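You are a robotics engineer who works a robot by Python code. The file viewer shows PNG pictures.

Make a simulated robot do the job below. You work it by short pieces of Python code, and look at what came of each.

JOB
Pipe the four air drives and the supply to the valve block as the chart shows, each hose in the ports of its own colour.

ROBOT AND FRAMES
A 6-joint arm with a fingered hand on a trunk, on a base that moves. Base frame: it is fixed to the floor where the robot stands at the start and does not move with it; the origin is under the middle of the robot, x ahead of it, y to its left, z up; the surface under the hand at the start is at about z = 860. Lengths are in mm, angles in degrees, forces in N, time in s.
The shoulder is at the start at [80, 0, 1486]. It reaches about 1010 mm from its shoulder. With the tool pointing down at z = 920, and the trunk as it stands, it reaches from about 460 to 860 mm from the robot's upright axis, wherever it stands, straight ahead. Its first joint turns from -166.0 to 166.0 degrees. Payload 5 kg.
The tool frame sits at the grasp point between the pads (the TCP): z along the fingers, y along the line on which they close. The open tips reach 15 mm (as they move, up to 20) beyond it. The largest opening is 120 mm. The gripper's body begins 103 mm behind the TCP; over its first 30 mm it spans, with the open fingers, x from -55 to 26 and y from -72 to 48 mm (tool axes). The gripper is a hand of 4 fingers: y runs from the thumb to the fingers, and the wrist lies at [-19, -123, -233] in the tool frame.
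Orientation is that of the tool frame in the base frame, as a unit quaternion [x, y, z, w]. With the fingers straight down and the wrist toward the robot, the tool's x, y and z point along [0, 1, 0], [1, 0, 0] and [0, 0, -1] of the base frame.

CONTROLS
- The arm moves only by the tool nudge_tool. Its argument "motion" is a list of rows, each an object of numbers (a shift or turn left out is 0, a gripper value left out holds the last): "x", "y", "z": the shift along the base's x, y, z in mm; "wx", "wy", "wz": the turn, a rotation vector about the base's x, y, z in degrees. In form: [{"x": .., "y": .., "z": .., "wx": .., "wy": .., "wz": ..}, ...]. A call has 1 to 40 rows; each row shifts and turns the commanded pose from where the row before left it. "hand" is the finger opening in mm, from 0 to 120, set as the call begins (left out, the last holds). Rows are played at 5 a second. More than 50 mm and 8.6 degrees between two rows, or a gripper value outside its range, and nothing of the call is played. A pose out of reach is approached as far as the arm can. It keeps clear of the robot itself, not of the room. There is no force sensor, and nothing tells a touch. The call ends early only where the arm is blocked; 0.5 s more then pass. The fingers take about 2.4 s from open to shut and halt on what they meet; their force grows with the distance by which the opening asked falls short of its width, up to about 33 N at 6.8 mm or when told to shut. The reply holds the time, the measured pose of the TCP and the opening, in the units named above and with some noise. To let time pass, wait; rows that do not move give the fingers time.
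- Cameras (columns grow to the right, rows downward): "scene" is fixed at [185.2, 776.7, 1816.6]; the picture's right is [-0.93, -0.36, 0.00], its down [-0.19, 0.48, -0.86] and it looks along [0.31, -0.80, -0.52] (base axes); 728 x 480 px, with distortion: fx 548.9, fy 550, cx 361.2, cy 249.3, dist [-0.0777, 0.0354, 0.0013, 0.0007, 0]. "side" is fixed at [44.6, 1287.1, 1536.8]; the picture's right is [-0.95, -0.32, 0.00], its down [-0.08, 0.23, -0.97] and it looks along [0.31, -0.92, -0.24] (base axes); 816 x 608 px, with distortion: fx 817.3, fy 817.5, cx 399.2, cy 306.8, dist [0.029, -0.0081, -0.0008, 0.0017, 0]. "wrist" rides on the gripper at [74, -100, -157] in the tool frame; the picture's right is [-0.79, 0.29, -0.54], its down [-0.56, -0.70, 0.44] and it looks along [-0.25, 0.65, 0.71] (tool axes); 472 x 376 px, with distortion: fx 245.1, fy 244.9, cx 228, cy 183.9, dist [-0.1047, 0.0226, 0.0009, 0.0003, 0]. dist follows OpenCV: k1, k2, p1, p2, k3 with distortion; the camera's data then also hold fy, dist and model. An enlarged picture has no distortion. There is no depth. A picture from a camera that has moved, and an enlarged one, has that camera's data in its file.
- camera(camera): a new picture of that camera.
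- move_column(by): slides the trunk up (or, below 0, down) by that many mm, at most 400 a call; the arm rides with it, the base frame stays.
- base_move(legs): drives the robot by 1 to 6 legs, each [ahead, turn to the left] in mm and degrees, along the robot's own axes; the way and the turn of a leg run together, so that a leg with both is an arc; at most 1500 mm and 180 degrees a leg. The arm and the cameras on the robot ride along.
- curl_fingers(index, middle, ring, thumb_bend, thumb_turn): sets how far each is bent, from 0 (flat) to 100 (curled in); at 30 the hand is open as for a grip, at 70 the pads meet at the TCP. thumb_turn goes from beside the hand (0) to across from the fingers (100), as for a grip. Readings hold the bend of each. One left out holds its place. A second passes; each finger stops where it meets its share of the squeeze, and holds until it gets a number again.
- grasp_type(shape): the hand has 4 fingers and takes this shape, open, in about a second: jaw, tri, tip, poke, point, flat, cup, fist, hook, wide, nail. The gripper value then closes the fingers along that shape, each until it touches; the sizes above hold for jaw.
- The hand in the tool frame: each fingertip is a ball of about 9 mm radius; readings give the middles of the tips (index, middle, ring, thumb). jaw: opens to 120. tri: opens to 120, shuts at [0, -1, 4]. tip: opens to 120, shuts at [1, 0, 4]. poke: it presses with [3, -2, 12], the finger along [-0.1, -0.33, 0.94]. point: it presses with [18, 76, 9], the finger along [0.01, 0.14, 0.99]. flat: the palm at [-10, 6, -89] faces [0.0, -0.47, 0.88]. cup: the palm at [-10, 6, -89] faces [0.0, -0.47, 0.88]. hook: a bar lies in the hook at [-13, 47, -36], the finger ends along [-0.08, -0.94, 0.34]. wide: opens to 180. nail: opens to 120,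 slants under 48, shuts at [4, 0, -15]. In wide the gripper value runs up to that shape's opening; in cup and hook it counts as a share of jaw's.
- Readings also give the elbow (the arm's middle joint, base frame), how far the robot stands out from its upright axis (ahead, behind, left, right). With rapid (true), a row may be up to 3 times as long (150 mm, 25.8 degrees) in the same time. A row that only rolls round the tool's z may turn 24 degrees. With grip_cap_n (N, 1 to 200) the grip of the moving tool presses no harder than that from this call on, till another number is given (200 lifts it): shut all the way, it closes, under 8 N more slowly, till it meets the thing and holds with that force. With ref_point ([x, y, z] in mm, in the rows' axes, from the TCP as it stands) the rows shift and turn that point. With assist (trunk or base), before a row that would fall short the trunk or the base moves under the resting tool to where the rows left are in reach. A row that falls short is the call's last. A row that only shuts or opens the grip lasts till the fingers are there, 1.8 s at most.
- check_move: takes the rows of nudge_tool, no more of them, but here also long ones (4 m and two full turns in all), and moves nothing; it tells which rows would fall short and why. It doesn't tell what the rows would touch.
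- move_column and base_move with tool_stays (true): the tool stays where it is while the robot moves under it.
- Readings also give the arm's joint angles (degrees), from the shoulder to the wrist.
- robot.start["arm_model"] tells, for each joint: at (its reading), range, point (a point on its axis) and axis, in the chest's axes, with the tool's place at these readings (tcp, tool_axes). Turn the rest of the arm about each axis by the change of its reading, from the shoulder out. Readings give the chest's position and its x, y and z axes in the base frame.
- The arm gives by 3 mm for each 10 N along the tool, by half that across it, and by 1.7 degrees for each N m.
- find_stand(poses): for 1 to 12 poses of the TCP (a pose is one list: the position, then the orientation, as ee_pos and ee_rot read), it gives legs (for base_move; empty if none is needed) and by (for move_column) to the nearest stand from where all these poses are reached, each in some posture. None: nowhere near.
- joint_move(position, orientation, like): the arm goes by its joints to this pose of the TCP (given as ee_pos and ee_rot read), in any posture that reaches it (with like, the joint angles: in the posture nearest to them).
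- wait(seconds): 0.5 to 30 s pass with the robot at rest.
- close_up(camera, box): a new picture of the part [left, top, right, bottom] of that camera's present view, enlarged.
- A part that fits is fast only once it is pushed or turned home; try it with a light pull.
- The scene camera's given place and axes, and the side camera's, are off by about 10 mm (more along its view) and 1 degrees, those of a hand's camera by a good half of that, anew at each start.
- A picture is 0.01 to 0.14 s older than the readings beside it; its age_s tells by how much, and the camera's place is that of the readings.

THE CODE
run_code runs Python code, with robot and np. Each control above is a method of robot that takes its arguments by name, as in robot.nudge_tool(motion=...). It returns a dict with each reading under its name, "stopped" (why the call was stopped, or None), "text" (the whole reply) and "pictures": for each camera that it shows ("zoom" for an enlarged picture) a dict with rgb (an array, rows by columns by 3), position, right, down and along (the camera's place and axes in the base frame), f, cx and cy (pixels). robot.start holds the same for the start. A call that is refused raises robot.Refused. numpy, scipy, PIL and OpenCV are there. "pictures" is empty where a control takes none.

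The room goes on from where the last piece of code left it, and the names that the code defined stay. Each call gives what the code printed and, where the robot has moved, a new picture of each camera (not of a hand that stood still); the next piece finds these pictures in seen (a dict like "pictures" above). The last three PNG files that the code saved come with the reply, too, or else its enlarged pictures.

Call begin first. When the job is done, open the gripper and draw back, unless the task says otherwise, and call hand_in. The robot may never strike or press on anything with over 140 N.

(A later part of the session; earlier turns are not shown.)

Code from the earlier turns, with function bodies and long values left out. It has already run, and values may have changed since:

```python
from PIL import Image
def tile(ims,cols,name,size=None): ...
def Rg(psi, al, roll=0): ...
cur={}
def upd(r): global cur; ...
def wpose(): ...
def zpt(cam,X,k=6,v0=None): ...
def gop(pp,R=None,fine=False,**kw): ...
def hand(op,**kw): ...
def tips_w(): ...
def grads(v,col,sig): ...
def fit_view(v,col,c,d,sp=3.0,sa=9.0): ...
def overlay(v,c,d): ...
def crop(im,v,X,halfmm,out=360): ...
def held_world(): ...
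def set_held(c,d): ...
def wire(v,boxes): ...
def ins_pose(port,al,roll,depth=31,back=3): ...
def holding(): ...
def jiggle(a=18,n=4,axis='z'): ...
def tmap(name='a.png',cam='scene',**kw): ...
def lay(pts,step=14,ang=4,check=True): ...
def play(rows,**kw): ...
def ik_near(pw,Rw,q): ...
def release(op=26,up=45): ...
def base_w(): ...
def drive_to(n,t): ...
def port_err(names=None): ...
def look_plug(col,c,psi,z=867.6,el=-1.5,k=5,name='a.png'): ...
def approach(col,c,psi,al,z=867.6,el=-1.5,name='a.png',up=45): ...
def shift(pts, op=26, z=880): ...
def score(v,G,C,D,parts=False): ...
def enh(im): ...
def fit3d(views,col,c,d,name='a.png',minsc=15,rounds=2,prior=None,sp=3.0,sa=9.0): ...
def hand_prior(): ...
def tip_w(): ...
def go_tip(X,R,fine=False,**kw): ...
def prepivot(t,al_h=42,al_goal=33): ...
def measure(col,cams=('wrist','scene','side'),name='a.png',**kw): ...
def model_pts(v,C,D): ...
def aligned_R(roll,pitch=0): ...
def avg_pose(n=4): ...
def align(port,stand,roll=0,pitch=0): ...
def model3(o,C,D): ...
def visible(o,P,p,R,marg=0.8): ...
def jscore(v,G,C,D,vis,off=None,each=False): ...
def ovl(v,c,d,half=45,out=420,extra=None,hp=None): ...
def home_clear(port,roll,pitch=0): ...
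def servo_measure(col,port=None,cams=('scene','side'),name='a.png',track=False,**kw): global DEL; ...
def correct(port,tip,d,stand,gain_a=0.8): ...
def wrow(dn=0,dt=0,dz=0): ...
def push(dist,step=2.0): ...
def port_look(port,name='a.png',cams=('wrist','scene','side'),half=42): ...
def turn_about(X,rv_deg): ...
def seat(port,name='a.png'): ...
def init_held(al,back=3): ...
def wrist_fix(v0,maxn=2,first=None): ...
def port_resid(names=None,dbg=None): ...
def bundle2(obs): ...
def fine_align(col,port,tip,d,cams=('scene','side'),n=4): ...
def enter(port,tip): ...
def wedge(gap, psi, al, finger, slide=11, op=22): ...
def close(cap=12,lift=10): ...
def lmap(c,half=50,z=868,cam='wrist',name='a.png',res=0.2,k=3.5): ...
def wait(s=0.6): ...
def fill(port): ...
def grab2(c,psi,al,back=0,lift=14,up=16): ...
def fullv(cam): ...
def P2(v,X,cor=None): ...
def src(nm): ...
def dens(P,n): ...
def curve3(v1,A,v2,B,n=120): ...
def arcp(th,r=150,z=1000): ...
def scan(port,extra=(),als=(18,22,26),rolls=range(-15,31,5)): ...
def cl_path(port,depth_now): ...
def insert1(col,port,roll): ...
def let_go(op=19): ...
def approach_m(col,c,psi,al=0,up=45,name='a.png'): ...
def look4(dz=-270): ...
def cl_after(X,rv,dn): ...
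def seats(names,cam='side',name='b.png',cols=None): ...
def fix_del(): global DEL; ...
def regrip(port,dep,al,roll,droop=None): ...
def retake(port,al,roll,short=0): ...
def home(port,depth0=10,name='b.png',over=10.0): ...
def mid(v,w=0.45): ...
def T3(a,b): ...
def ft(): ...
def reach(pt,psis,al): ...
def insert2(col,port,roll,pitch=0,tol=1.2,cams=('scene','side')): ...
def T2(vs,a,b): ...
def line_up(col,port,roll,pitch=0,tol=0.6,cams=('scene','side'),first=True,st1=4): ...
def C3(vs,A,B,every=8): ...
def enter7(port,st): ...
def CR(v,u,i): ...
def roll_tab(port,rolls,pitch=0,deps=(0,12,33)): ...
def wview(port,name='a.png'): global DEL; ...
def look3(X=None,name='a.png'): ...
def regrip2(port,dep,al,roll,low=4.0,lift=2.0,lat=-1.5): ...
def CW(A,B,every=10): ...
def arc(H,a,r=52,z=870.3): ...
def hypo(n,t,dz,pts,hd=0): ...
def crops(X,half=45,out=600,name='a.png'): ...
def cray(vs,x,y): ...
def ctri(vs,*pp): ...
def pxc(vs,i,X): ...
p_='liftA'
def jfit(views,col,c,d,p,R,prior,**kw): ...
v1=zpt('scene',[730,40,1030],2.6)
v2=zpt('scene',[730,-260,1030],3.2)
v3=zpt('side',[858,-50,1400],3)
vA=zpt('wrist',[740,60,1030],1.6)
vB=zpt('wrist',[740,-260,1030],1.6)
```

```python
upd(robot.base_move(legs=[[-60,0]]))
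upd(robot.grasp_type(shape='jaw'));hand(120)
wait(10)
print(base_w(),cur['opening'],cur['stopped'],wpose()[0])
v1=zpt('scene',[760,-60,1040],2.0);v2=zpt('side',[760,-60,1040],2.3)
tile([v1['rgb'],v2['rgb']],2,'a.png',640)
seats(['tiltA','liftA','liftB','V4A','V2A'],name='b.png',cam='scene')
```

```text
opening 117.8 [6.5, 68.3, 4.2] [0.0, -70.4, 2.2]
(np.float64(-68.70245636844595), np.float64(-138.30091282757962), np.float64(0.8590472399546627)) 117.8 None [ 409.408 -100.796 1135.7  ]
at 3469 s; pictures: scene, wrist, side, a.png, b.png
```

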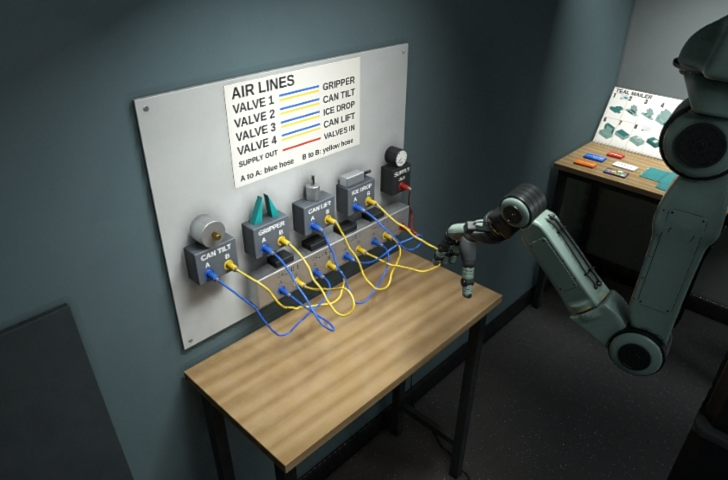

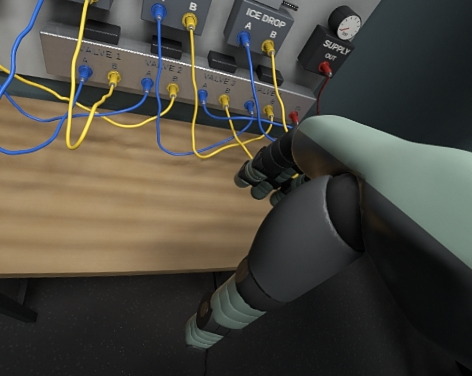

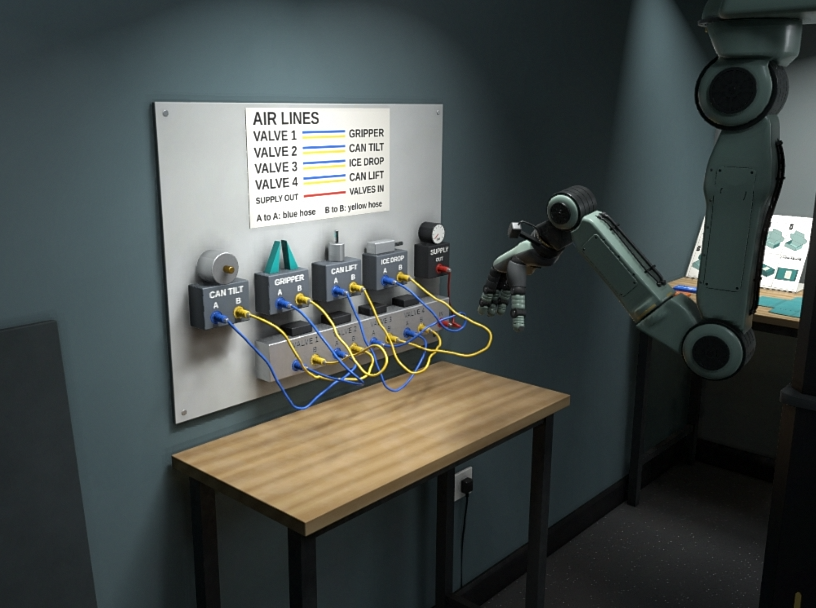

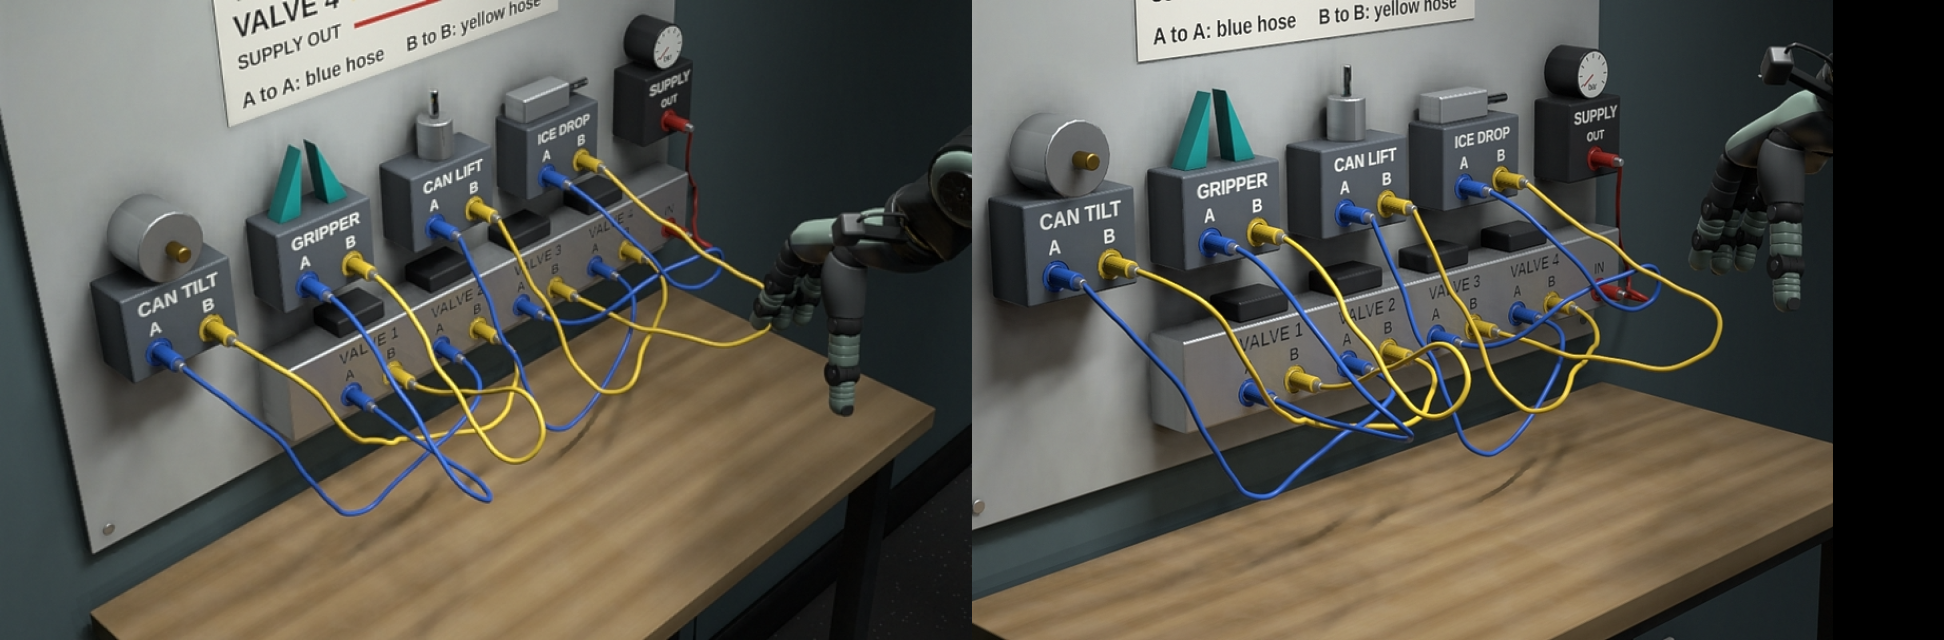

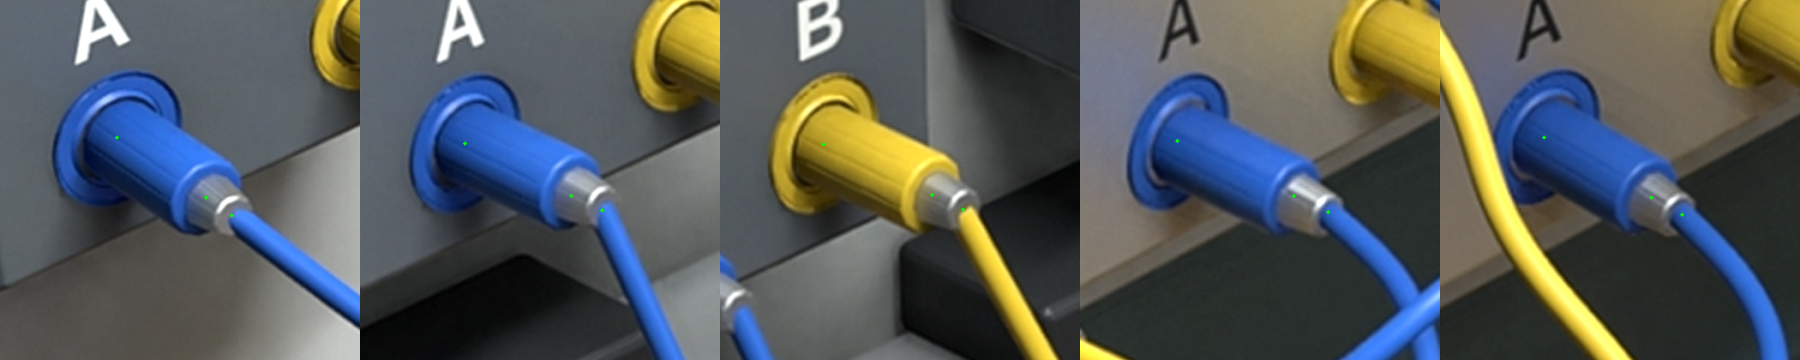

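Request:
hand_in()

```text
Handed in.
```

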